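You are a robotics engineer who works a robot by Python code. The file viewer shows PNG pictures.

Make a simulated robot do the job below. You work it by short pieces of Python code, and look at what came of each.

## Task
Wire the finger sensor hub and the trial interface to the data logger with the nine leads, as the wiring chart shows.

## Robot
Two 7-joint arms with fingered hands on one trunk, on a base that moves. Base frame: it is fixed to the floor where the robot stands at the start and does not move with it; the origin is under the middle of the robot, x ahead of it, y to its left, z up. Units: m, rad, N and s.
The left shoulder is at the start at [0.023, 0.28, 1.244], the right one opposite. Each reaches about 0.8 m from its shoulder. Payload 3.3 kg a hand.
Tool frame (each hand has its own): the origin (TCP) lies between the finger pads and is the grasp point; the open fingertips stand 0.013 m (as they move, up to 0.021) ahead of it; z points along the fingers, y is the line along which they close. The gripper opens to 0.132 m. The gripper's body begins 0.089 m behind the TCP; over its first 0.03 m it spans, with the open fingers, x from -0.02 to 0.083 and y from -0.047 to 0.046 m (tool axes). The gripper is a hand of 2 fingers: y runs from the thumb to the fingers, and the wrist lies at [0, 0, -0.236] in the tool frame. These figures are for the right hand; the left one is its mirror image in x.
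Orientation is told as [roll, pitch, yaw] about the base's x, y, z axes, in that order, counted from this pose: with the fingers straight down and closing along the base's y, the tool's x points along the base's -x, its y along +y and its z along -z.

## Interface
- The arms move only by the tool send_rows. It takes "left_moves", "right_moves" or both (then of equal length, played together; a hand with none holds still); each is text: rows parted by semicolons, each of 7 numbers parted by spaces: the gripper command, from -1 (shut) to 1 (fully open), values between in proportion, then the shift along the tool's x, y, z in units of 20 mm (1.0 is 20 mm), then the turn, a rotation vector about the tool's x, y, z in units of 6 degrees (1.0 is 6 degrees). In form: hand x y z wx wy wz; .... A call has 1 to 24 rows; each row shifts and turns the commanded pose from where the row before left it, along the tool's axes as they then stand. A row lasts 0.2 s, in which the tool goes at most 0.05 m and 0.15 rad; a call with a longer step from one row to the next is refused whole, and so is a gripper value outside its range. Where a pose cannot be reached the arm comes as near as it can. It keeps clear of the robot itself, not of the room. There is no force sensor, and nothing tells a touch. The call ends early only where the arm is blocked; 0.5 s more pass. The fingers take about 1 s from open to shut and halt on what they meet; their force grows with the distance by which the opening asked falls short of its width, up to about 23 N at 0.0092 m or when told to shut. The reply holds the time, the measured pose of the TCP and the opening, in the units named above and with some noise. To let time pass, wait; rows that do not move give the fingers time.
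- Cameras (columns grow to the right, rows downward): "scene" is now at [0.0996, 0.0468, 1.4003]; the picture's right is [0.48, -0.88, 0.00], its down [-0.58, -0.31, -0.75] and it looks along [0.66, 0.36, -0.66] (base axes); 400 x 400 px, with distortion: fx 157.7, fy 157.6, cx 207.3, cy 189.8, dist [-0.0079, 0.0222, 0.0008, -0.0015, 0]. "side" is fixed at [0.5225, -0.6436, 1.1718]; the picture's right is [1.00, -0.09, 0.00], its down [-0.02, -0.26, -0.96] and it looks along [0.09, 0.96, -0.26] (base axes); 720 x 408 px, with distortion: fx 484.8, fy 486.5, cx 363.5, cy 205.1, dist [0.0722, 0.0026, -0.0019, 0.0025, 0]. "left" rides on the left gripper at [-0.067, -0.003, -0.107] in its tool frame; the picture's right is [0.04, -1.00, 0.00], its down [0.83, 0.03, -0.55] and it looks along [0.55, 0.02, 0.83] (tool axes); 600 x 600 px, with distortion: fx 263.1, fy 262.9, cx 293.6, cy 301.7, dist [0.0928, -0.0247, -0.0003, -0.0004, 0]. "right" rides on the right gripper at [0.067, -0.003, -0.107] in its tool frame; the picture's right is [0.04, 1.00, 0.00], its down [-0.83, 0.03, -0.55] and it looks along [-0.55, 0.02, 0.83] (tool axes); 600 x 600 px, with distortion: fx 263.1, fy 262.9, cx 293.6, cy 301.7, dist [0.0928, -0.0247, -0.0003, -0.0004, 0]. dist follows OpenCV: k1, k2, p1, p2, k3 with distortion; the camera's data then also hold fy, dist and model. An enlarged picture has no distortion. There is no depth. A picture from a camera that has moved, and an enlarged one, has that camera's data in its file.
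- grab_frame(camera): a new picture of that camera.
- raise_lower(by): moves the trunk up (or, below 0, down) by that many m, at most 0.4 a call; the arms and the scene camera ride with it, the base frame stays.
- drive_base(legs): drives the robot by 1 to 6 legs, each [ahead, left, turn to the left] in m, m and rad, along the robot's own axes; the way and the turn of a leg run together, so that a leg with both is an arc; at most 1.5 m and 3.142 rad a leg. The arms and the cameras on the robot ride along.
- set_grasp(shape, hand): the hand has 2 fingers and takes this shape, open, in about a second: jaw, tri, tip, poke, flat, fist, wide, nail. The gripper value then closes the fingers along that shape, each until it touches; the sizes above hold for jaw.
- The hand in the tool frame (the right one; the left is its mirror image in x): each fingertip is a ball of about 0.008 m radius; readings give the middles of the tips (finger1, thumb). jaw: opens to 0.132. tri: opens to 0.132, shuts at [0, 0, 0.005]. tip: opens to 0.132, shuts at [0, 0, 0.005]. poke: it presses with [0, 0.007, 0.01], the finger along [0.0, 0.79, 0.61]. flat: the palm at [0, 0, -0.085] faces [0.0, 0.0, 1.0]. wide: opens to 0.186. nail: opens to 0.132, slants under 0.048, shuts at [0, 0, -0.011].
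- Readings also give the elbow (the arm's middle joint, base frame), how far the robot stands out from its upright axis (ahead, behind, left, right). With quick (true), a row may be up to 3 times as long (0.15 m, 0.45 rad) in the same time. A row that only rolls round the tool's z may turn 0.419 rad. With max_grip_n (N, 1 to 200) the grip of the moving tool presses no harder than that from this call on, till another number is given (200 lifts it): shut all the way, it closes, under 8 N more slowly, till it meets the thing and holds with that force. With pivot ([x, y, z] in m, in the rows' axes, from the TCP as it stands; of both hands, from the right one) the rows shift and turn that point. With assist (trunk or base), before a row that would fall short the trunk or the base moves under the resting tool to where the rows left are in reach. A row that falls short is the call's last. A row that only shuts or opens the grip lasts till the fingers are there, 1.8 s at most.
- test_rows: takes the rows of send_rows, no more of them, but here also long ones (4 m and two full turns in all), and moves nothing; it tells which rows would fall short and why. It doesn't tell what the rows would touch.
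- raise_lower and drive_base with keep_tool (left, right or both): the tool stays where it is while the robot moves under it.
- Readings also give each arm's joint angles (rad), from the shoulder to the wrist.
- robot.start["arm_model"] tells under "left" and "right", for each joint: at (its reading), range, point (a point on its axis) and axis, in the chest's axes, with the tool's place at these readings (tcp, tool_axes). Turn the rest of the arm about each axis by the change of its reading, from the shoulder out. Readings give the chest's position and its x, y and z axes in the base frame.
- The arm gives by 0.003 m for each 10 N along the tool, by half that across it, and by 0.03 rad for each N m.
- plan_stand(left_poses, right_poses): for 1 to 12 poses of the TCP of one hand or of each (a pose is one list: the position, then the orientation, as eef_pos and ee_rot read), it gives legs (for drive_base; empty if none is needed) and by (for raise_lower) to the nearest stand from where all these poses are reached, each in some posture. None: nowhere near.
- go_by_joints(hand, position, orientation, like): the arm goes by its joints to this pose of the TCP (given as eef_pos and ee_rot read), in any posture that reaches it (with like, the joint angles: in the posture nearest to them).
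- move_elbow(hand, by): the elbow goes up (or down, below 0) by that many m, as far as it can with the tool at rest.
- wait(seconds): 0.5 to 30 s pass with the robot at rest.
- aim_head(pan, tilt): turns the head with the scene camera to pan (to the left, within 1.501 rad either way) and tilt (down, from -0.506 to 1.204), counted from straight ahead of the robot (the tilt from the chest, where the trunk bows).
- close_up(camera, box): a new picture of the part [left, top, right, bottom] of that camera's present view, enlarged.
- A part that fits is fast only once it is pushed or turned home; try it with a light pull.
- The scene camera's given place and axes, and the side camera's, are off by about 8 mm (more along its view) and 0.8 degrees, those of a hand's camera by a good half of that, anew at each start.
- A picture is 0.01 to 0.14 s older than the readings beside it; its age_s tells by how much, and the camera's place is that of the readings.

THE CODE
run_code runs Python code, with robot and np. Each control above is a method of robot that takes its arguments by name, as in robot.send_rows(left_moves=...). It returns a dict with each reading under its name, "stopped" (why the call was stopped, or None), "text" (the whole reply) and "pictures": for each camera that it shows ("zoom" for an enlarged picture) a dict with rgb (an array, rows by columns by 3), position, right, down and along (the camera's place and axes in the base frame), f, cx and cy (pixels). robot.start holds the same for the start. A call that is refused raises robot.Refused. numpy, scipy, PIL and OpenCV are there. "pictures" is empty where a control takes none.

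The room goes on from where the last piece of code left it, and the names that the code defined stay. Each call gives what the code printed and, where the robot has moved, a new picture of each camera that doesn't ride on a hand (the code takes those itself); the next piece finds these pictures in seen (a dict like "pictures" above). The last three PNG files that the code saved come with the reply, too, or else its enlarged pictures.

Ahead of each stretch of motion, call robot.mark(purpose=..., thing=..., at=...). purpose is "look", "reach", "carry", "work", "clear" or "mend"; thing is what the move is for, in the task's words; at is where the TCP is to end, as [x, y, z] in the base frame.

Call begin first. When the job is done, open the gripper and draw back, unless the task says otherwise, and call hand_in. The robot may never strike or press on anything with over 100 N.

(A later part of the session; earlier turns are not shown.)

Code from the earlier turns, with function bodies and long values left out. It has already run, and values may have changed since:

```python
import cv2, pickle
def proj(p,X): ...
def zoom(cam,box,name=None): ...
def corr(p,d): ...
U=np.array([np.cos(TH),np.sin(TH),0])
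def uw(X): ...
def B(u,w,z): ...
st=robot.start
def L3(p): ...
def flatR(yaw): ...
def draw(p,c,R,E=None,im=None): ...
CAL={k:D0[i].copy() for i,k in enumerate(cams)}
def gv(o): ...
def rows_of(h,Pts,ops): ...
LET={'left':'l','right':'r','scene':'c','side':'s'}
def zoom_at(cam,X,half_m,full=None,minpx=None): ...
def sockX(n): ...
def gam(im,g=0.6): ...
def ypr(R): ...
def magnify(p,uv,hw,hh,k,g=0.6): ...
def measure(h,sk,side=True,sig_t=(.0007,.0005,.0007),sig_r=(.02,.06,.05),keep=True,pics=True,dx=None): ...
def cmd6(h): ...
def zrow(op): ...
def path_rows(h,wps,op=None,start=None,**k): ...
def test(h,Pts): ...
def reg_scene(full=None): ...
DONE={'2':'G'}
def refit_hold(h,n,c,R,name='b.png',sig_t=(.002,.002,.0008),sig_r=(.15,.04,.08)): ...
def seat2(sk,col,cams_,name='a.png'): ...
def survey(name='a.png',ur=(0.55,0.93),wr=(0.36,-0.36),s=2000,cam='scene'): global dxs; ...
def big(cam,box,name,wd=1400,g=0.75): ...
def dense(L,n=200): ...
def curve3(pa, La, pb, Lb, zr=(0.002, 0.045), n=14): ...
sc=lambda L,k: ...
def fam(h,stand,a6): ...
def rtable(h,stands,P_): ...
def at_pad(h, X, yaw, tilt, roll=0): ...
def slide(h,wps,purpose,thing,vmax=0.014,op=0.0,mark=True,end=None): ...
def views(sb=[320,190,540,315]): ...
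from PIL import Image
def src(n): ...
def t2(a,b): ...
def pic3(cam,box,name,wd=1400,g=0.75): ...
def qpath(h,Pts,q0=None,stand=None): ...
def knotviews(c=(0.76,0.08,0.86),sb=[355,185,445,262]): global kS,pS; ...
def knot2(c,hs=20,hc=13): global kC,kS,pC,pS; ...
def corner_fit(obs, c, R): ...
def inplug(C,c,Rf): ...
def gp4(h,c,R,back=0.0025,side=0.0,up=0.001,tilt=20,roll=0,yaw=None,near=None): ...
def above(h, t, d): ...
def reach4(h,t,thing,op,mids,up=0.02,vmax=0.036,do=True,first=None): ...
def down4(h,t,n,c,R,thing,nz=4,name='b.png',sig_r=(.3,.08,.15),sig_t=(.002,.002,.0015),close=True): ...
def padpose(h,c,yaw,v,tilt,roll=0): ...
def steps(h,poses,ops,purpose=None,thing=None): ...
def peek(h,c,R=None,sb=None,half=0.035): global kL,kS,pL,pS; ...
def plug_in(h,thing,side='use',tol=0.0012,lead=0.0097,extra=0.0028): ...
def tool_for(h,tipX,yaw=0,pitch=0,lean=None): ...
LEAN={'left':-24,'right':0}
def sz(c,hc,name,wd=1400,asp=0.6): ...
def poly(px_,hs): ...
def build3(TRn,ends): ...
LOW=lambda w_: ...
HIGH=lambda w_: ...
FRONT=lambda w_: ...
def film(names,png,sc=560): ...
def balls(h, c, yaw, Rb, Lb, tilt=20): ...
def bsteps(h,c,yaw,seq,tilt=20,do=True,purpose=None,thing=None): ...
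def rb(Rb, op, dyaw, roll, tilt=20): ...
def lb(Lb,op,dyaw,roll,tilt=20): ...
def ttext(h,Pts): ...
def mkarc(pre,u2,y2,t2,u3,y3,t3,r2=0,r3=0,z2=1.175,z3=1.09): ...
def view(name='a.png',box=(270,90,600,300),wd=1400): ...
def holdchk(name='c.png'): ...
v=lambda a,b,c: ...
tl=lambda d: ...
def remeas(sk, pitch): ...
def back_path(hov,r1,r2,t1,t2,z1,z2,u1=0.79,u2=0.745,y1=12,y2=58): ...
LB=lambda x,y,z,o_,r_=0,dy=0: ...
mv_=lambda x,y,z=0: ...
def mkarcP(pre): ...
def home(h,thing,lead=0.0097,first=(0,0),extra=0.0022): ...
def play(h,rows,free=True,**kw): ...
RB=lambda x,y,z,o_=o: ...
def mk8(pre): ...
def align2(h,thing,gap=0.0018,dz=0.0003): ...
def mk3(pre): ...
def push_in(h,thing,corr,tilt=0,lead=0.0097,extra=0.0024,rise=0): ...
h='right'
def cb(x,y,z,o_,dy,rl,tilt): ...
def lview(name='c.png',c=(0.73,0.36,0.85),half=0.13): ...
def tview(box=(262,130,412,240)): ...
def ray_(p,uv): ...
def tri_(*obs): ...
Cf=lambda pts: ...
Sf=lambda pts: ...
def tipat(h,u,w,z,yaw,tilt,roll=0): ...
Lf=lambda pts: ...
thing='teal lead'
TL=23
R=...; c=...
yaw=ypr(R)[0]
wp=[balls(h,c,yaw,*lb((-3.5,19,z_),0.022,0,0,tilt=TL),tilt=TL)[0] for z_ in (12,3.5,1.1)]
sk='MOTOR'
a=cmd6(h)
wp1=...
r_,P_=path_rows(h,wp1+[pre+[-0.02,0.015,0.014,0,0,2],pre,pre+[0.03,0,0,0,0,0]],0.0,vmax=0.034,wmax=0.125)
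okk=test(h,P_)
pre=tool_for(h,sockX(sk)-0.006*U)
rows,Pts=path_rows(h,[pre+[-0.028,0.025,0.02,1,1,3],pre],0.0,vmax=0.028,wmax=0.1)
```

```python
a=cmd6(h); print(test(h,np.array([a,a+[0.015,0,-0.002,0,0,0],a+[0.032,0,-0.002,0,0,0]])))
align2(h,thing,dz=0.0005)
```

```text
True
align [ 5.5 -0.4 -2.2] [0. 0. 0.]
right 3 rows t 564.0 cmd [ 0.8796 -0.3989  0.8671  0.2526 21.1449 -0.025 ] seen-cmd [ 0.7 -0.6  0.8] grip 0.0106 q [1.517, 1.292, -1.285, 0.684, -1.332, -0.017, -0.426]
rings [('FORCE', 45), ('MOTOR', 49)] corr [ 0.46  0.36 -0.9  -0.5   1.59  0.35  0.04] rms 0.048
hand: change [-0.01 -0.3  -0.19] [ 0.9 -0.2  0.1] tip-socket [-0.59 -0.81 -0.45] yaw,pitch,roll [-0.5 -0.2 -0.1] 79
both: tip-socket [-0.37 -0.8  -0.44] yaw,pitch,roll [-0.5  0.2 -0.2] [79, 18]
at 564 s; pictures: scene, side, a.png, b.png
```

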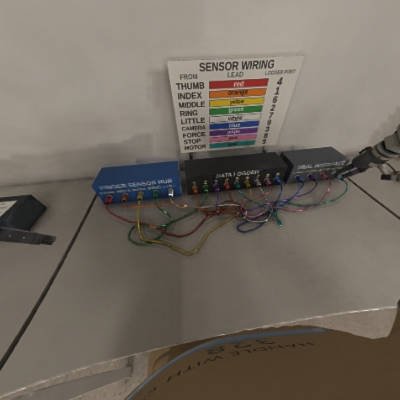

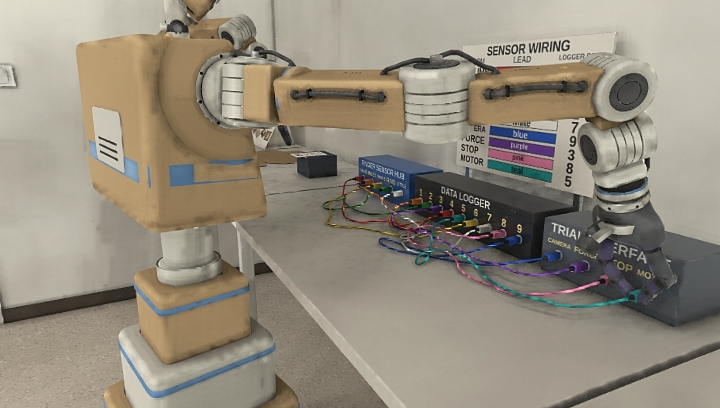

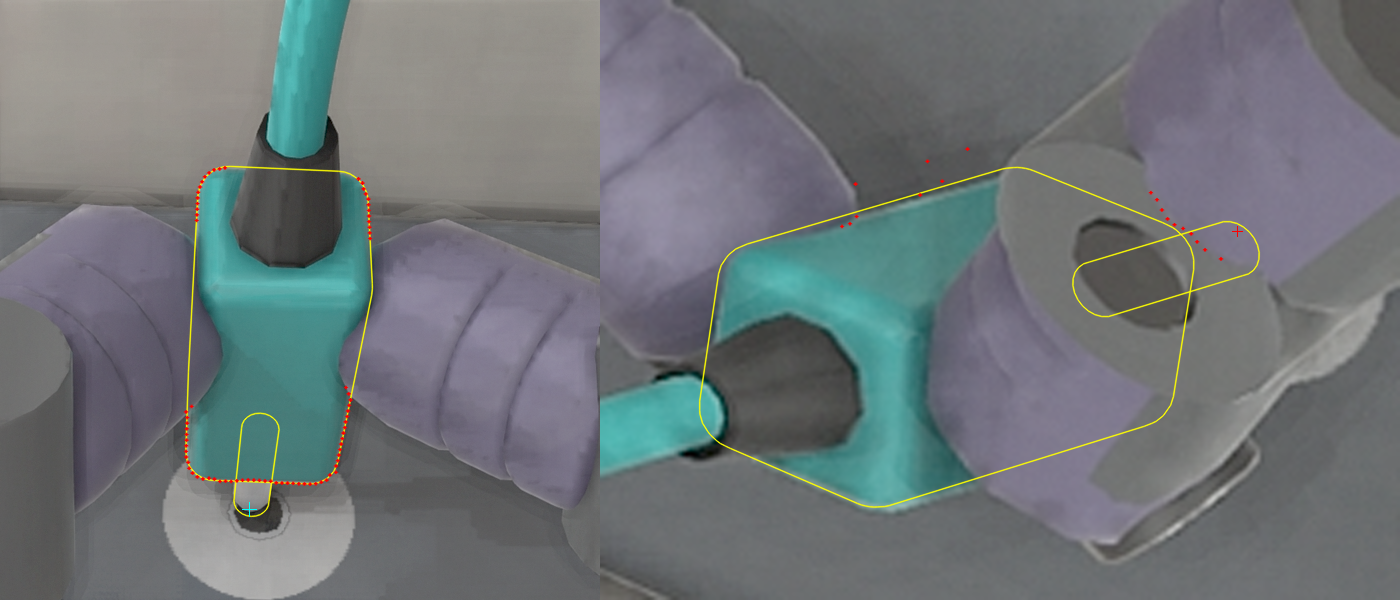

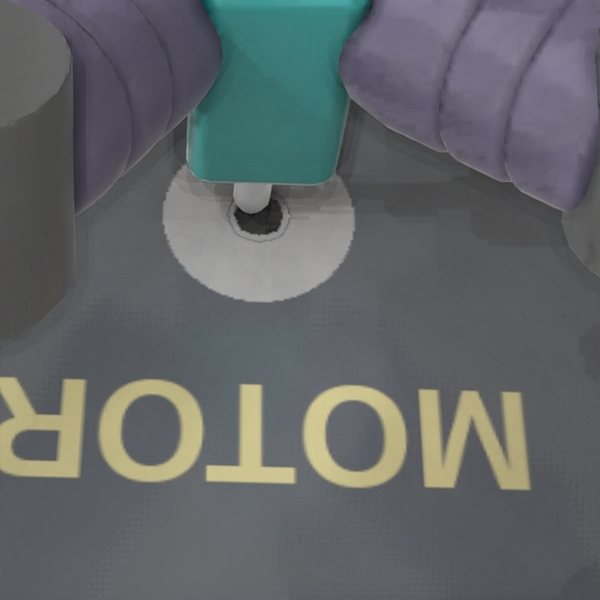

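```python
ok=push_in(h,thing,(0.6,0.35)); print(ok)
```

```text
right 8 rows t 565.9 cmd [ 0.9033 -0.3983  0.8675  0.2526 21.1449 -0.025 ] seen-cmd [-7.8 -1.2 -1. ] grip 0.0107 q [1.698, 1.056, -1.773, 0.284, -1.262, 0.316, -0.496]
rings [('FORCE', 45)] corr [ 0.9   0.94 -0.06 -0.32  0.31  0.56  0.01] rms 0.036
hand: change [-1.94  1.1   0.29] [-0.1 -2.1  1.5] tip-socket [13.98  0.54  0.34] yaw,pitch,roll [ 0.8  1.1 -0. ] 76
both: tip-socket [14.05  0.54  0.34] yaw,pitch,roll [ 0.8  1.3 -0.1] [76, 9]
right 3 rows t 566.8 cmd [ 0.8912 -0.3983  0.8675  0.2526 21.1449 -0.025 ] seen-cmd [ 2.3 -0.8 -0.6] grip 0.0105 q [1.644, 1.213, -1.51, 0.559, -1.29, 0.091, -0.447]
rings [('FORCE', 44)] corr [ 1.13  1.03 -0.51 -0.55  0.83  0.45  0.  ] rms 0.03
hand: change [ 1.33 -0.64 -0.07] [-0.1  0.1 -1.5] tip-socket [13.56  0.52  0.52] yaw,pitch,roll [-0.2  1.9 -0.4] 76
both: tip-socket [13.86  0.47  0.52] yaw,pitch,roll [-0.3  2.4 -0.8] [75, 20]
right 2 rows t 568.6 cmd [ 0.8912 -0.3984  0.8674  0.3055 21.1712 -0.0107] seen-cmd [-0.2 -0.3 -0.2] grip 0.0245 q [1.637, 1.229, -1.497, 0.592, -1.29, 0.082, -0.431]
seated MOTOR centre-socket [-14.32   0.01  -0.09] ypr [ 0.   1.7 -0.3] 137
seated MOTOR ['side'] [-14.81  -0.33  -0.03] ypr [0.1 0.9 1.2] [86]
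True
at 569 s; pictures: scene, side, a.png, b.png
```

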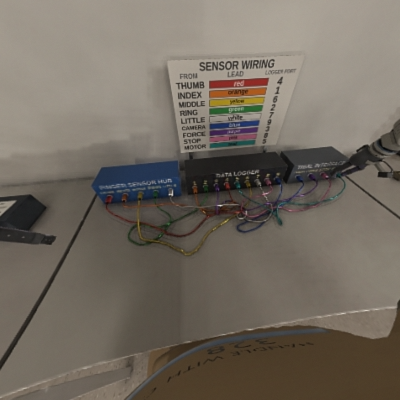

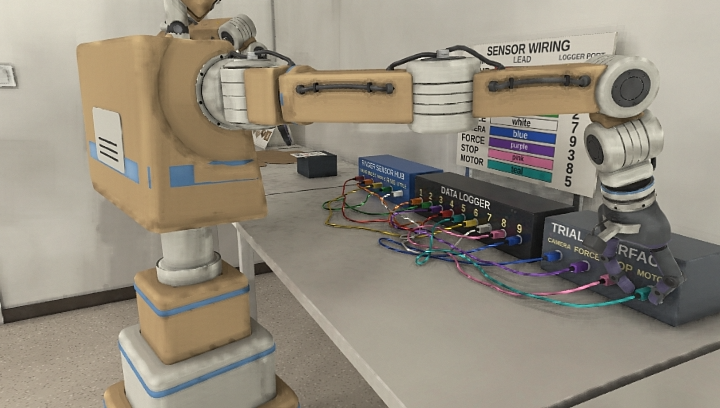

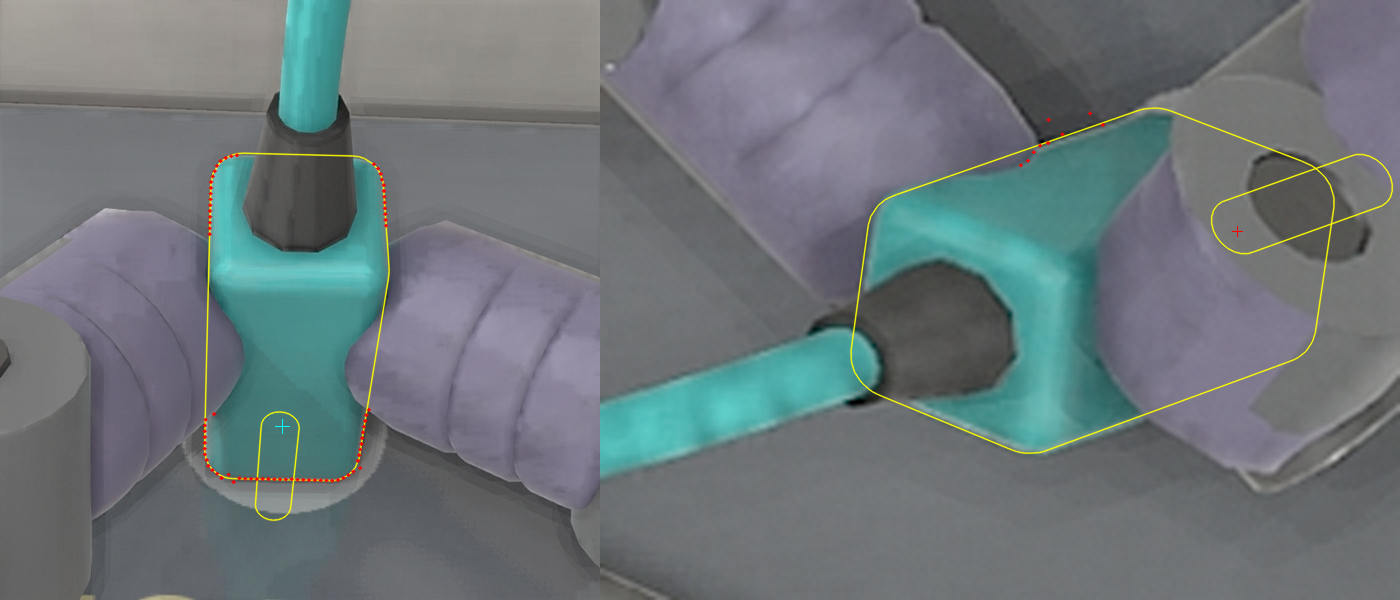

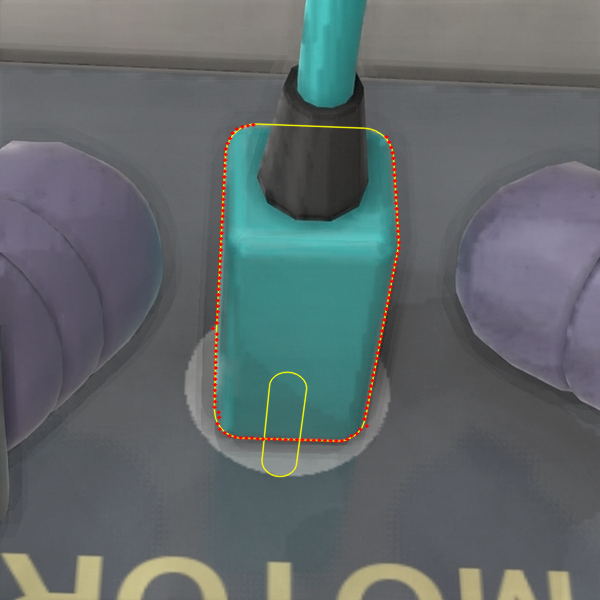

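```python
a=cmd6(h); print(uw(np.array([0.5225,-0.6436,1.1718])).round(3))
wp=[a+[-0.010,0,0.028,0,0,0],(0.83,-0.395,0.955,0,26,5),(0.76,-0.39,1.01,0,32,12)]
rows,Pts=path_rows(h,wp,0.023,vmax=0.036,wmax=0.12); n=len(rows)
rows=[('%.4f '%gv(0.023 if i<2 else 0.023+(0.08-0.023)*min(1,(i-1)/(n-3))))+' '.join(x.split()[1:]) for i,x in enumerate(rows)]
if test(h,Pts):
    robot.mark(purpose='clear',thing=thing,at=L3(B(*Pts[-1][:3])))
    play(h,rows)
    dxs,fs_=reg_scene()
    for s_ in ['THUMB','INDEX','MIDDLE','RING','LITTLE']+list('123456789')+['CAMERA','FORCE','STOP','MOTOR']:
        seat2(s_,DONE[s_],[('side',None)],None)
    view('a.png',(345,165,425,215),1300); view('b.png',(400,180,540,260),1400); view('c.png',(530,215,690,320),1300)
```

```text
[ 0.241 -0.793  1.172]
right hand would fall short: row 4, 5, 6, 7 (row 4: joint 3, 5 at its end (1 is at the shoulder); short by 0.015 m and 0.035 rad; another posture of the arm reaches the last pose; with assist the robot looks for a place from which the rows are in reach)
right fingertips at the last pose, as now bent (base frame): [[0.844, -0.056, 1.009], [0.862, -0.09, 1.003]]
at 569 s; pictures: scene, side
```

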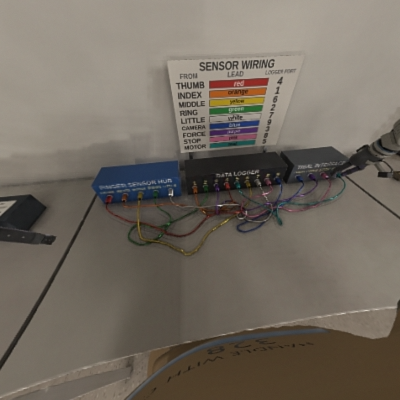

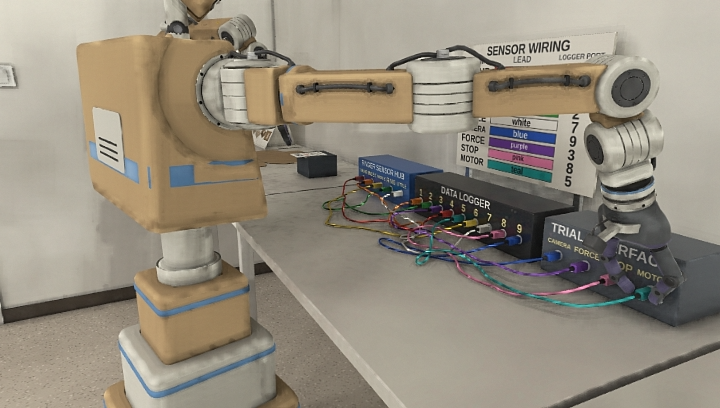

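```python
cands={
'a':[a+[-0.010,0,0.026,0,3,0],(0.845,-0.395,0.94,0,36,0),(0.80,-0.39,0.985,0,50,0)],
'b':[a+[-0.010,0,0.026,0,2,0],(0.84,-0.38,0.93,0,30,4),(0.77,-0.36,0.96,0,42,8)],
'c':[a+[-0.010,0,0.026,0,4,0],(0.85,-0.40,0.945,0,42,0),(0.79,-0.41,1.0,0,62,0)],
'd':[a+[-0.010,0,0.026,0,2,0],(0.82,-0.40,0.915,0,28,0),(0.73,-0.42,0.935,0,36,5)]}
for k,wp in cands.items():
    rows,Pts=path_rows(h,wp,0.023,vmax=0.036,wmax=0.12); t_=ttext(h,Pts); print(k,len(rows),'OK' if 'every row is in reach' in t_ else t_[:150])
    qpath(h,Pts[[len(Pts)//2,-1]])
```

```text
a 6 OK
[ 0.848 -0.395  0.936  0.007 34.882 -0.   ] e 0.0 q [ 1.41  1.72 -1.19  1.4  -1.15  0.05 -0.09] m 0.32 elbow [ 0.48 -0.34  1.15]
[ 0.8   -0.39   0.985  0.    50.     0.   ] e 0.0 q [ 1.46  2.11 -1.34  1.81 -0.77  0.12  0.02] m 0.46 elbow [ 0.37 -0.34  1.16]
b 6 OK
[ 0.84  -0.38   0.93   0.    29.934  3.97 ] e 0.0 q [ 1.46  1.65 -1.16  1.29 -1.31  0.08 -0.15] m 0.16 elbow [ 0.5  -0.34  1.15]
[ 0.77 -0.36  0.96  0.   42.    8.  ] e 0.0 q [ 1.4   2.11 -1.31  1.8  -0.88  0.29  0.01] m 0.46 elbow [ 0.37 -0.34  1.17]
c 8 OK
[ 0.851 -0.4    0.944  0.001 41.533 -0.   ] e 0.0 q [ 1.41  1.82 -1.29  1.5  -0.93  0.1  -0.05] m 0.54 elbow [ 0.45 -0.35  1.16]
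[ 0.79 -0.41  1.    0.   62.    0.  ] e 0.0 q [ 1.56  2.24 -1.54  1.82 -0.47  0.19 -0.08] m 0.33 elbow [ 0.33 -0.33  1.15]
d 7 OK
[ 0.801 -0.402  0.92   0.    29.592  0.324] e 0.0 q [ 1.29  1.81 -1.15  1.47 -1.16  0.12 -0.07] m 0.31 elbow [ 0.46 -0.35  1.16]
[ 0.73  -0.42   0.935  0.    36.     5.   ] e 0.0 q [ 1.24  2.13 -1.33  1.61 -0.86  0.4  -0.12] m 0.44 elbow [ 0.37 -0.34  1.19]
at 569 s; pictures: scene, side
```

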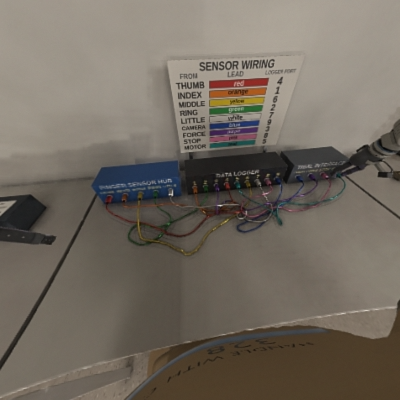

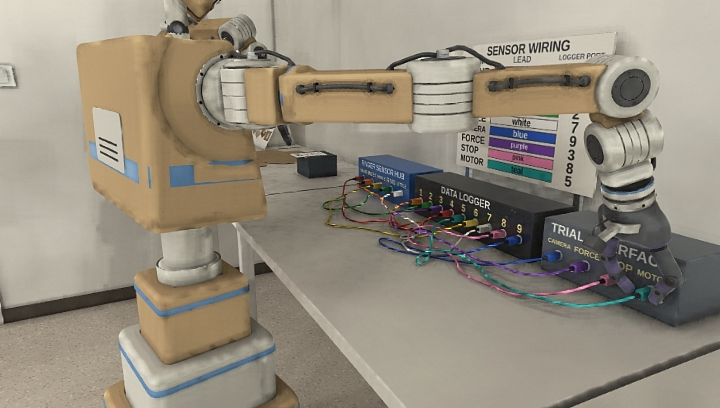

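```python
for s_ in ['THUMB','INDEX','MIDDLE','RING','LITTLE']+list('123456789')+['CAMERA','FORCE']:
    seat2(s_,DONE[s_],[('side',None)],None)
view('a.png',(345,165,425,215),1300); view('b.png',(400,180,540,260),1400)
rows,Pts=path_rows(h,cands['a'],0.023,vmax=0.028,wmax=0.11); n=len(rows)
rows=[('%.4f '%gv(0.023 if i<2 else 0.023+(0.08-0.023)*min(1,(i-1)/(n-3))))+' '.join(x.split()[1:]) for i,x in enumerate(rows)]
if test(h,Pts):
    robot.mark(purpose='clear',thing=thing,at=L3(B(*Pts[-1][:3])))
    play(h,rows)
    for s_ in ['CAMERA','FORCE','STOP','MOTOR']: seat2(s_,DONE[s_],[('side',None)],None)
    view('c.png',(530,215,690,320),1300)
```

```text
seated THUMB ['side'] [-14.4    0.08   0.01] ypr [ 0.5 -1.1 -5.7] [132]
seated INDEX ['side'] [-14.16   0.03  -0.01] ypr [-0.2 -0.3 -1.5] [125]
seated MIDDLE ['side'] [-14.17  -0.02   0.1 ] ypr [-1.7  0.2 -0.2] [139]
seated RING ['side'] [-13.96   0.03  -0.02] ypr [ 0.5 -1.  -4.2] [137]
seated LITTLE ['side'] [-14.58   0.07  -0.15] ypr [ 4.2 -0.5 -4. ] [140]
seated 1 ['side'] [-14.58  -0.11  -0.01] ypr [-1.1  0.3  2.5] [125]
seated 2 ['side'] [-14.28  -0.07  -0.01] ypr [-0.7  0.2  3. ] [124]
seated 3 ['side'] [-14.34  -0.04   0.34] ypr [-1.4 -0.5  5.6] [138]
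seated 4 ['side'] [-14.26  -0.27  -0.2 ] ypr [-1.2  0.9  3.3] [138]
seated 5 ['side'] [-14.34  -0.18   0.09] ypr [-1.4  0.1  6.9] [138]
seated 6 ['side'] [-15.03   0.03  -0.17] ypr [  1.4  -0.1 -18.9] [140]
seated 7 ['side'] [-11.26  -0.27  -0.04] ypr [-3.7  2.   6.3] [138]
seated 8 ['side'] [-14.85   0.02   0.22] ypr [-0.2 -0.8  4.4] [137]
seated 9 ['side'] [-14.66  -0.38   0.01] ypr [-1.1  0.6  4.5] [136]
seated CAMERA ['side'] [-15.    -0.14   0.05] ypr [-0.7  0.1  1.9] [137]
seated FORCE ['side'] [-14.77  -0.35   0.26] ypr [-1.9  0.3  2.3] [136]
right 7 rows t 571.3 cmd [ 0.8003 -0.39    0.9856 -0.0211 49.9838  0.0905] seen-cmd [ 0.9 -0.1  2.1] grip 0.0783 q [1.717, 2.079, -1.407, 1.777, -0.96, 0.079, -0.061]
seated CAMERA ['side'] [-14.98  -0.17   0.07] ypr [-0.9  0.3  1.5] [136]
seated FORCE ['side'] [-14.77  -0.36   0.25] ypr [-1.8  0.4  2.1] [136]
seated STOP ['side'] [-14.97  -0.33   0.08] ypr [-1.1  0.   1.9] [136]
seated MOTOR ['side'] [-14.98  -0.64   0.1 ] ypr [-0.9  1.2  0.5] [135]
at 571 s; pictures: scene, side, a.png, b.png, c.png
```

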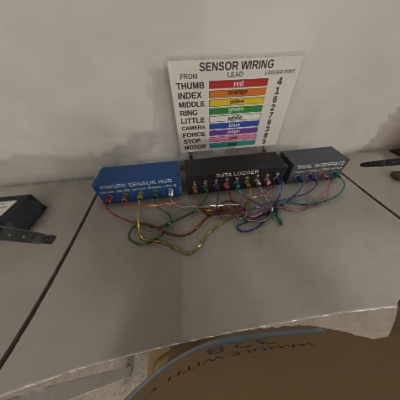

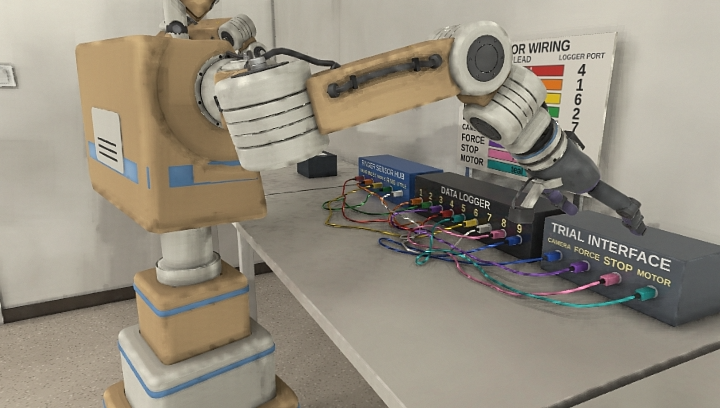

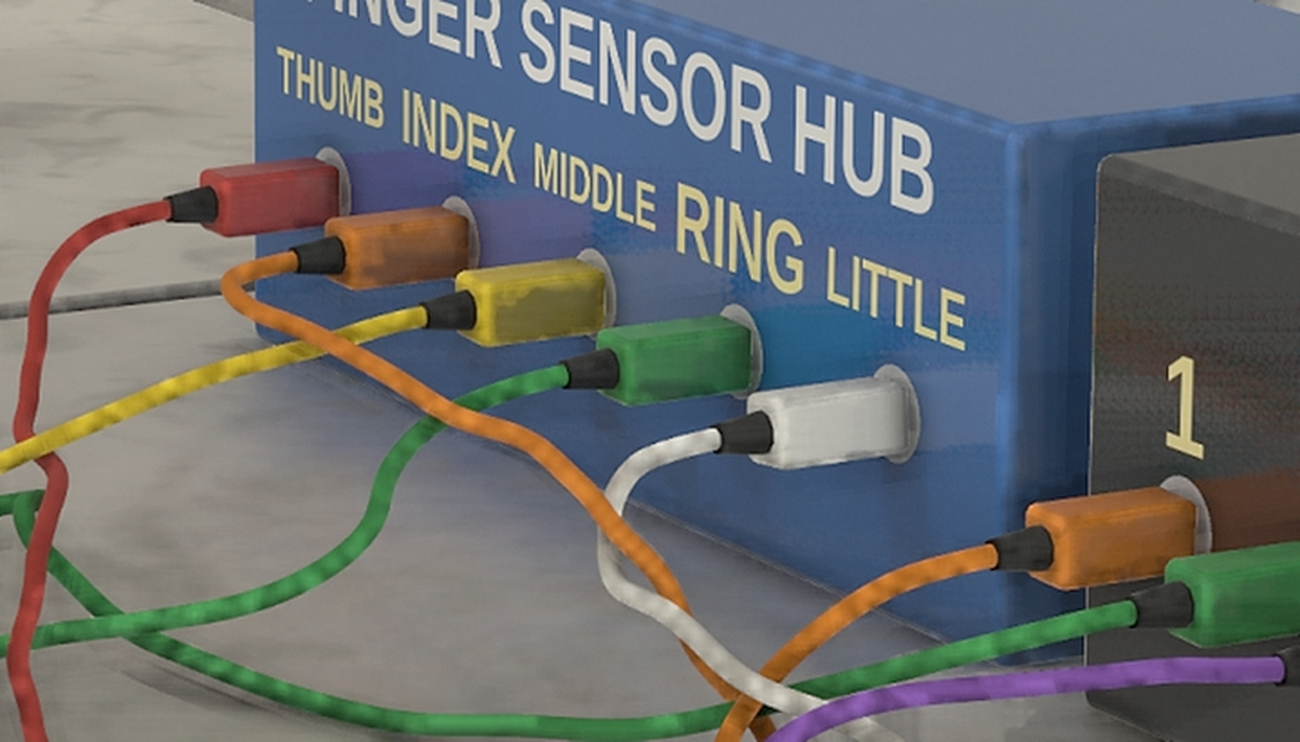

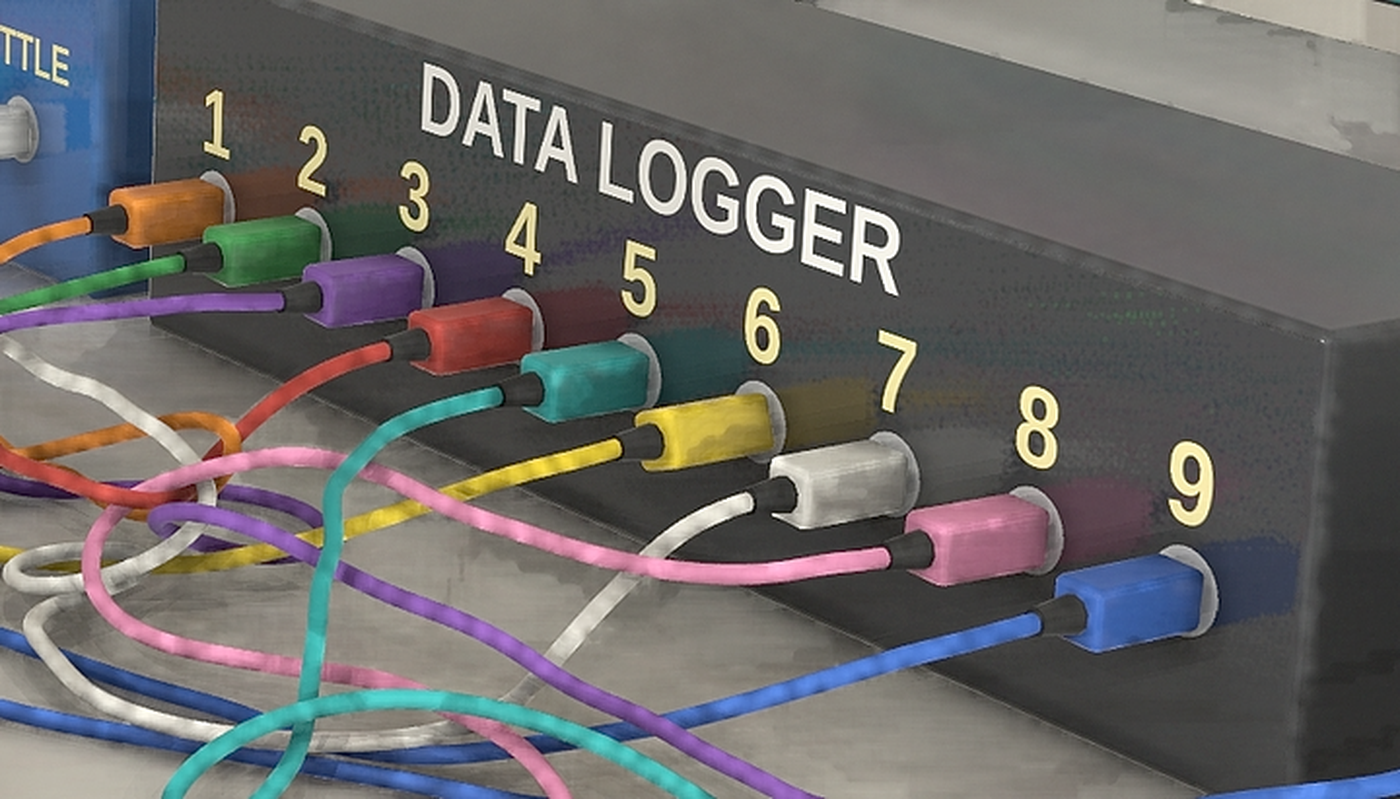

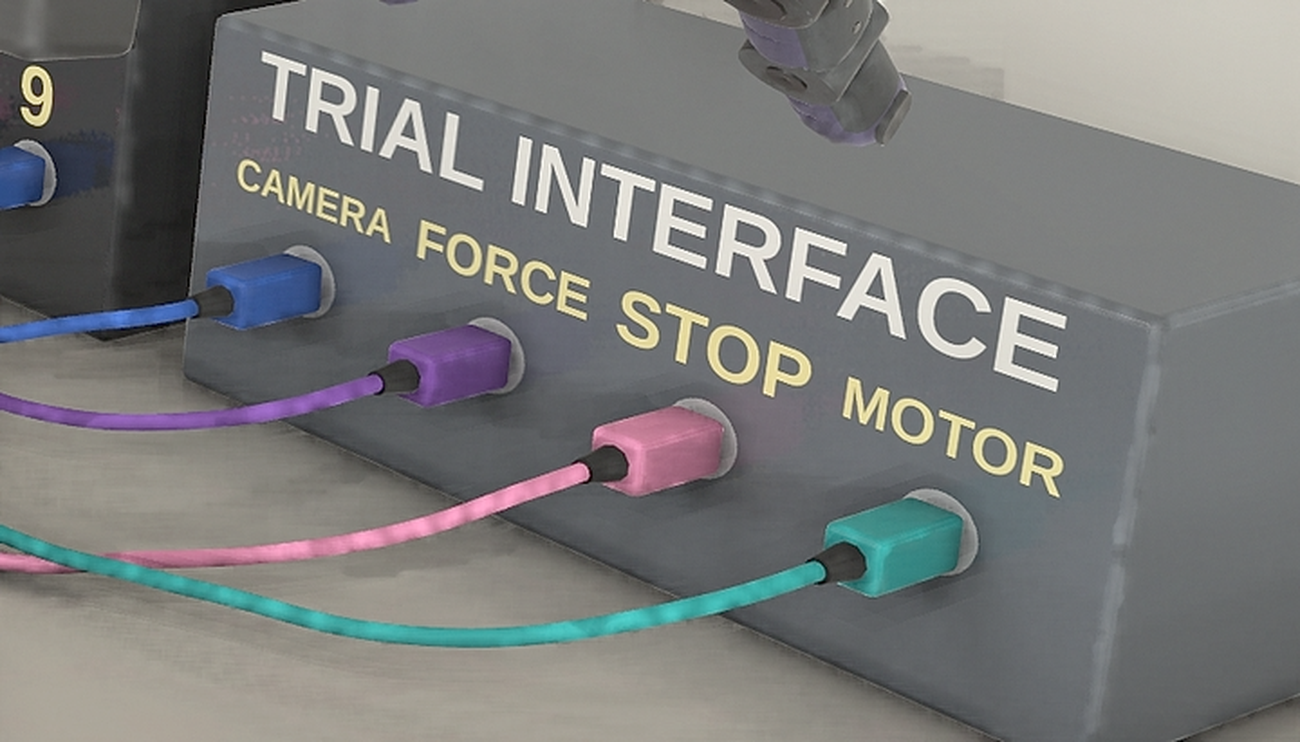

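```python
ims=[]
dxs,fs_=reg_scene()
for cam in ('side','scene'):
    row=[]
    for s_ in ('7','8','LITTLE'):
        c_=sockX(s_)-0.0146*U; z=zoom_at(cam,c_,0.026); p=corr(z,CAL[LET[cam]]); p=corr(p,dxs) if cam=='scene' else p
        q=magnify(p,proj(p,c_)[0],70 if cam=='side' else 45,55 if cam=='side' else 35,3 if cam=='side' else 4)
        row.append(cv2.resize(draw(q,c_,flatR(0),None),(480,376),interpolation=cv2.INTER_CUBIC))
    ims.append(np.hstack(row))
Image.fromarray(np.vstack(ims)).save('a.png')
z=zoom('scene',[160,45,310,195]); Image.fromarray(gam(z['rgb'],0.8)).resize((1000,1000),Image.LANCZOS).save('b.png')
z=zoom('scene',[85,140,355,270]); Image.fromarray(gam(z['rgb'],0.75)).resize((1500,722),Image.LANCZOS).save('c.png')
print(cmd6('left').round(3),st['left_grip_width'],cmd6('right').round(3),st['right_grip_width'])
```

```text
scene reg 1 [ 0.   0.5  0.  -1.2  0.1 -0.1]
[  0.68    0.53    0.99  -20.047  20.006  -0.034] 0.0218 [ 0.8   -0.39   0.986 -0.021 49.984  0.09 ] 0.0783
at 571 s; pictures: a.png, b.png, c.png
```

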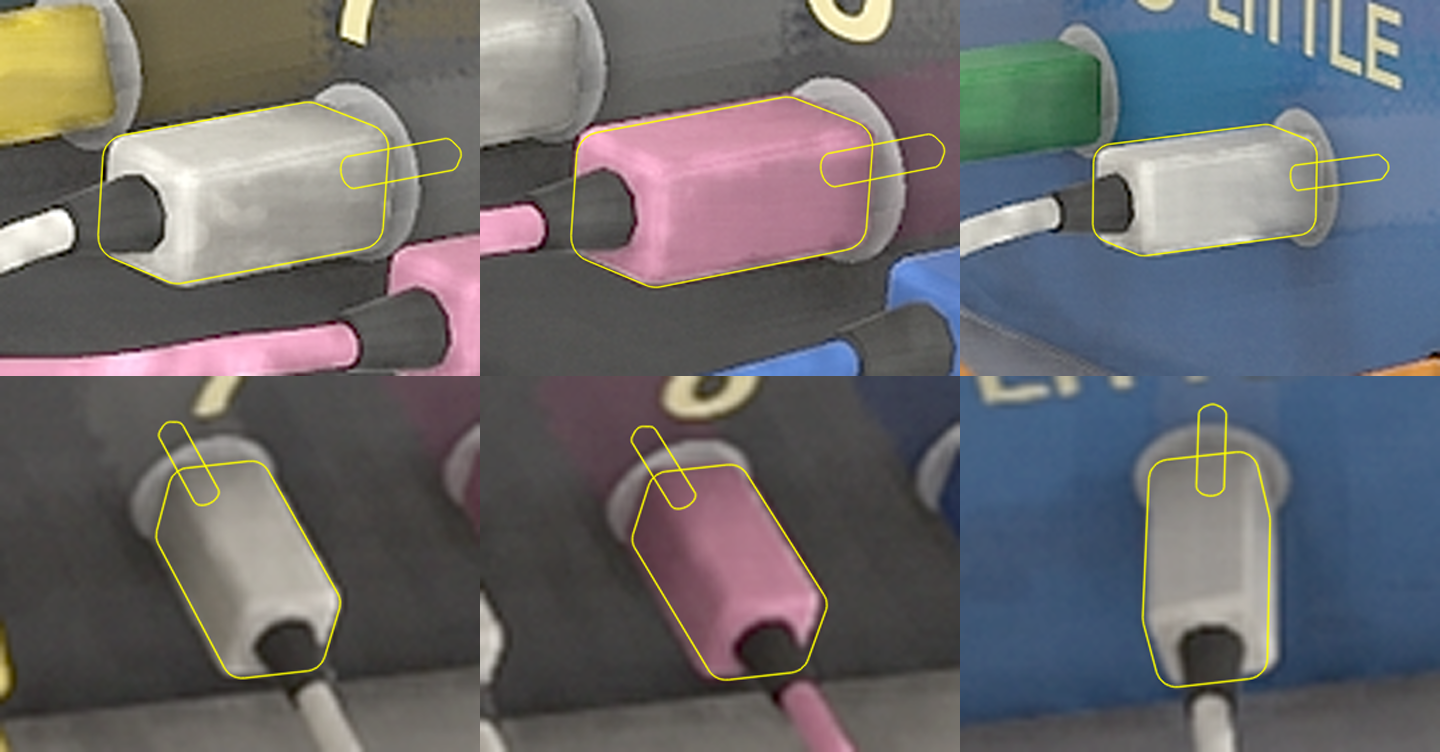

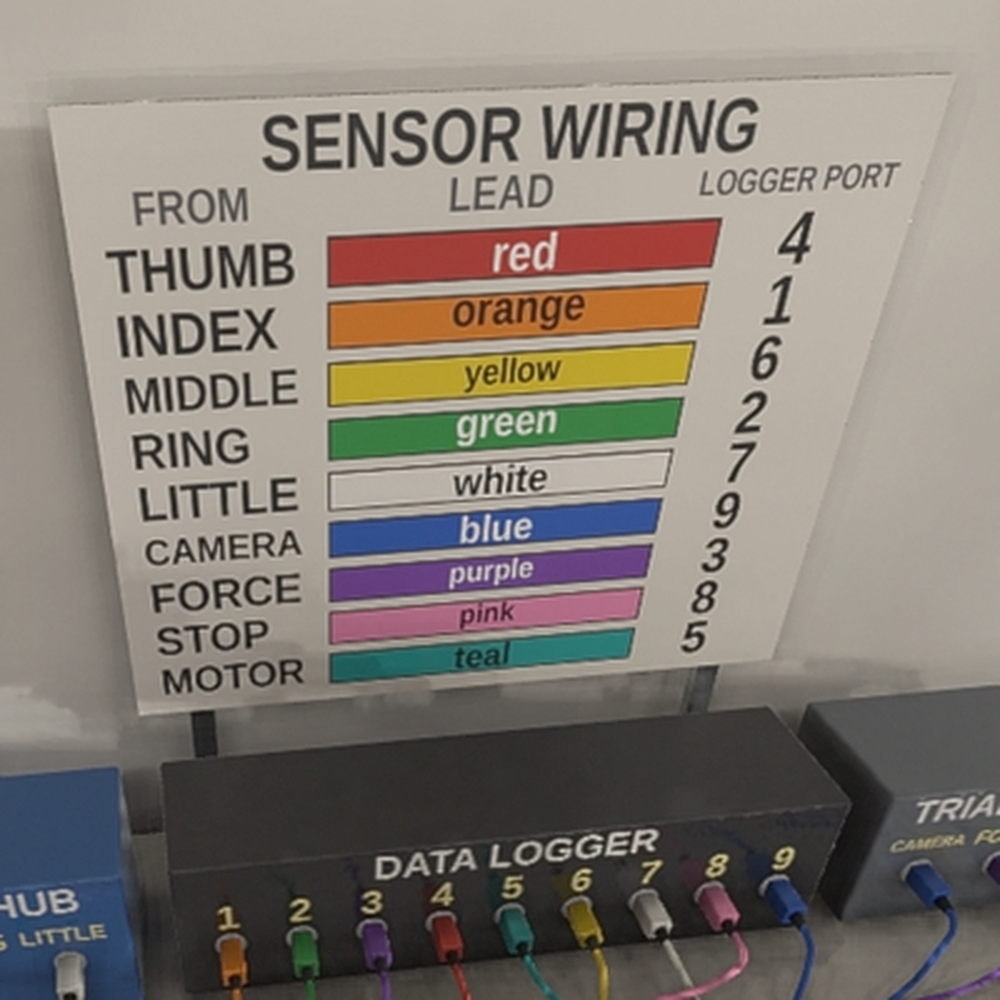

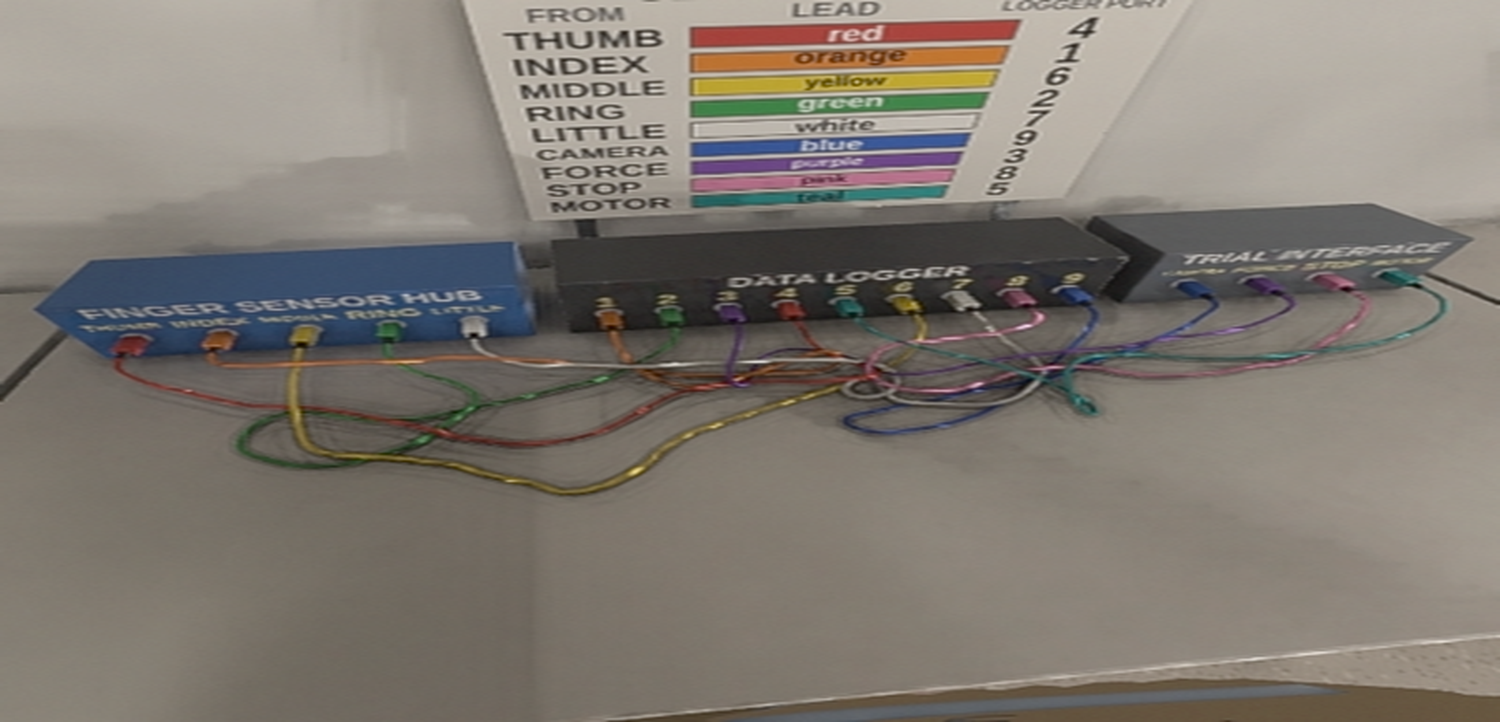

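Request:
hand_in()

```text
Handed in.
```

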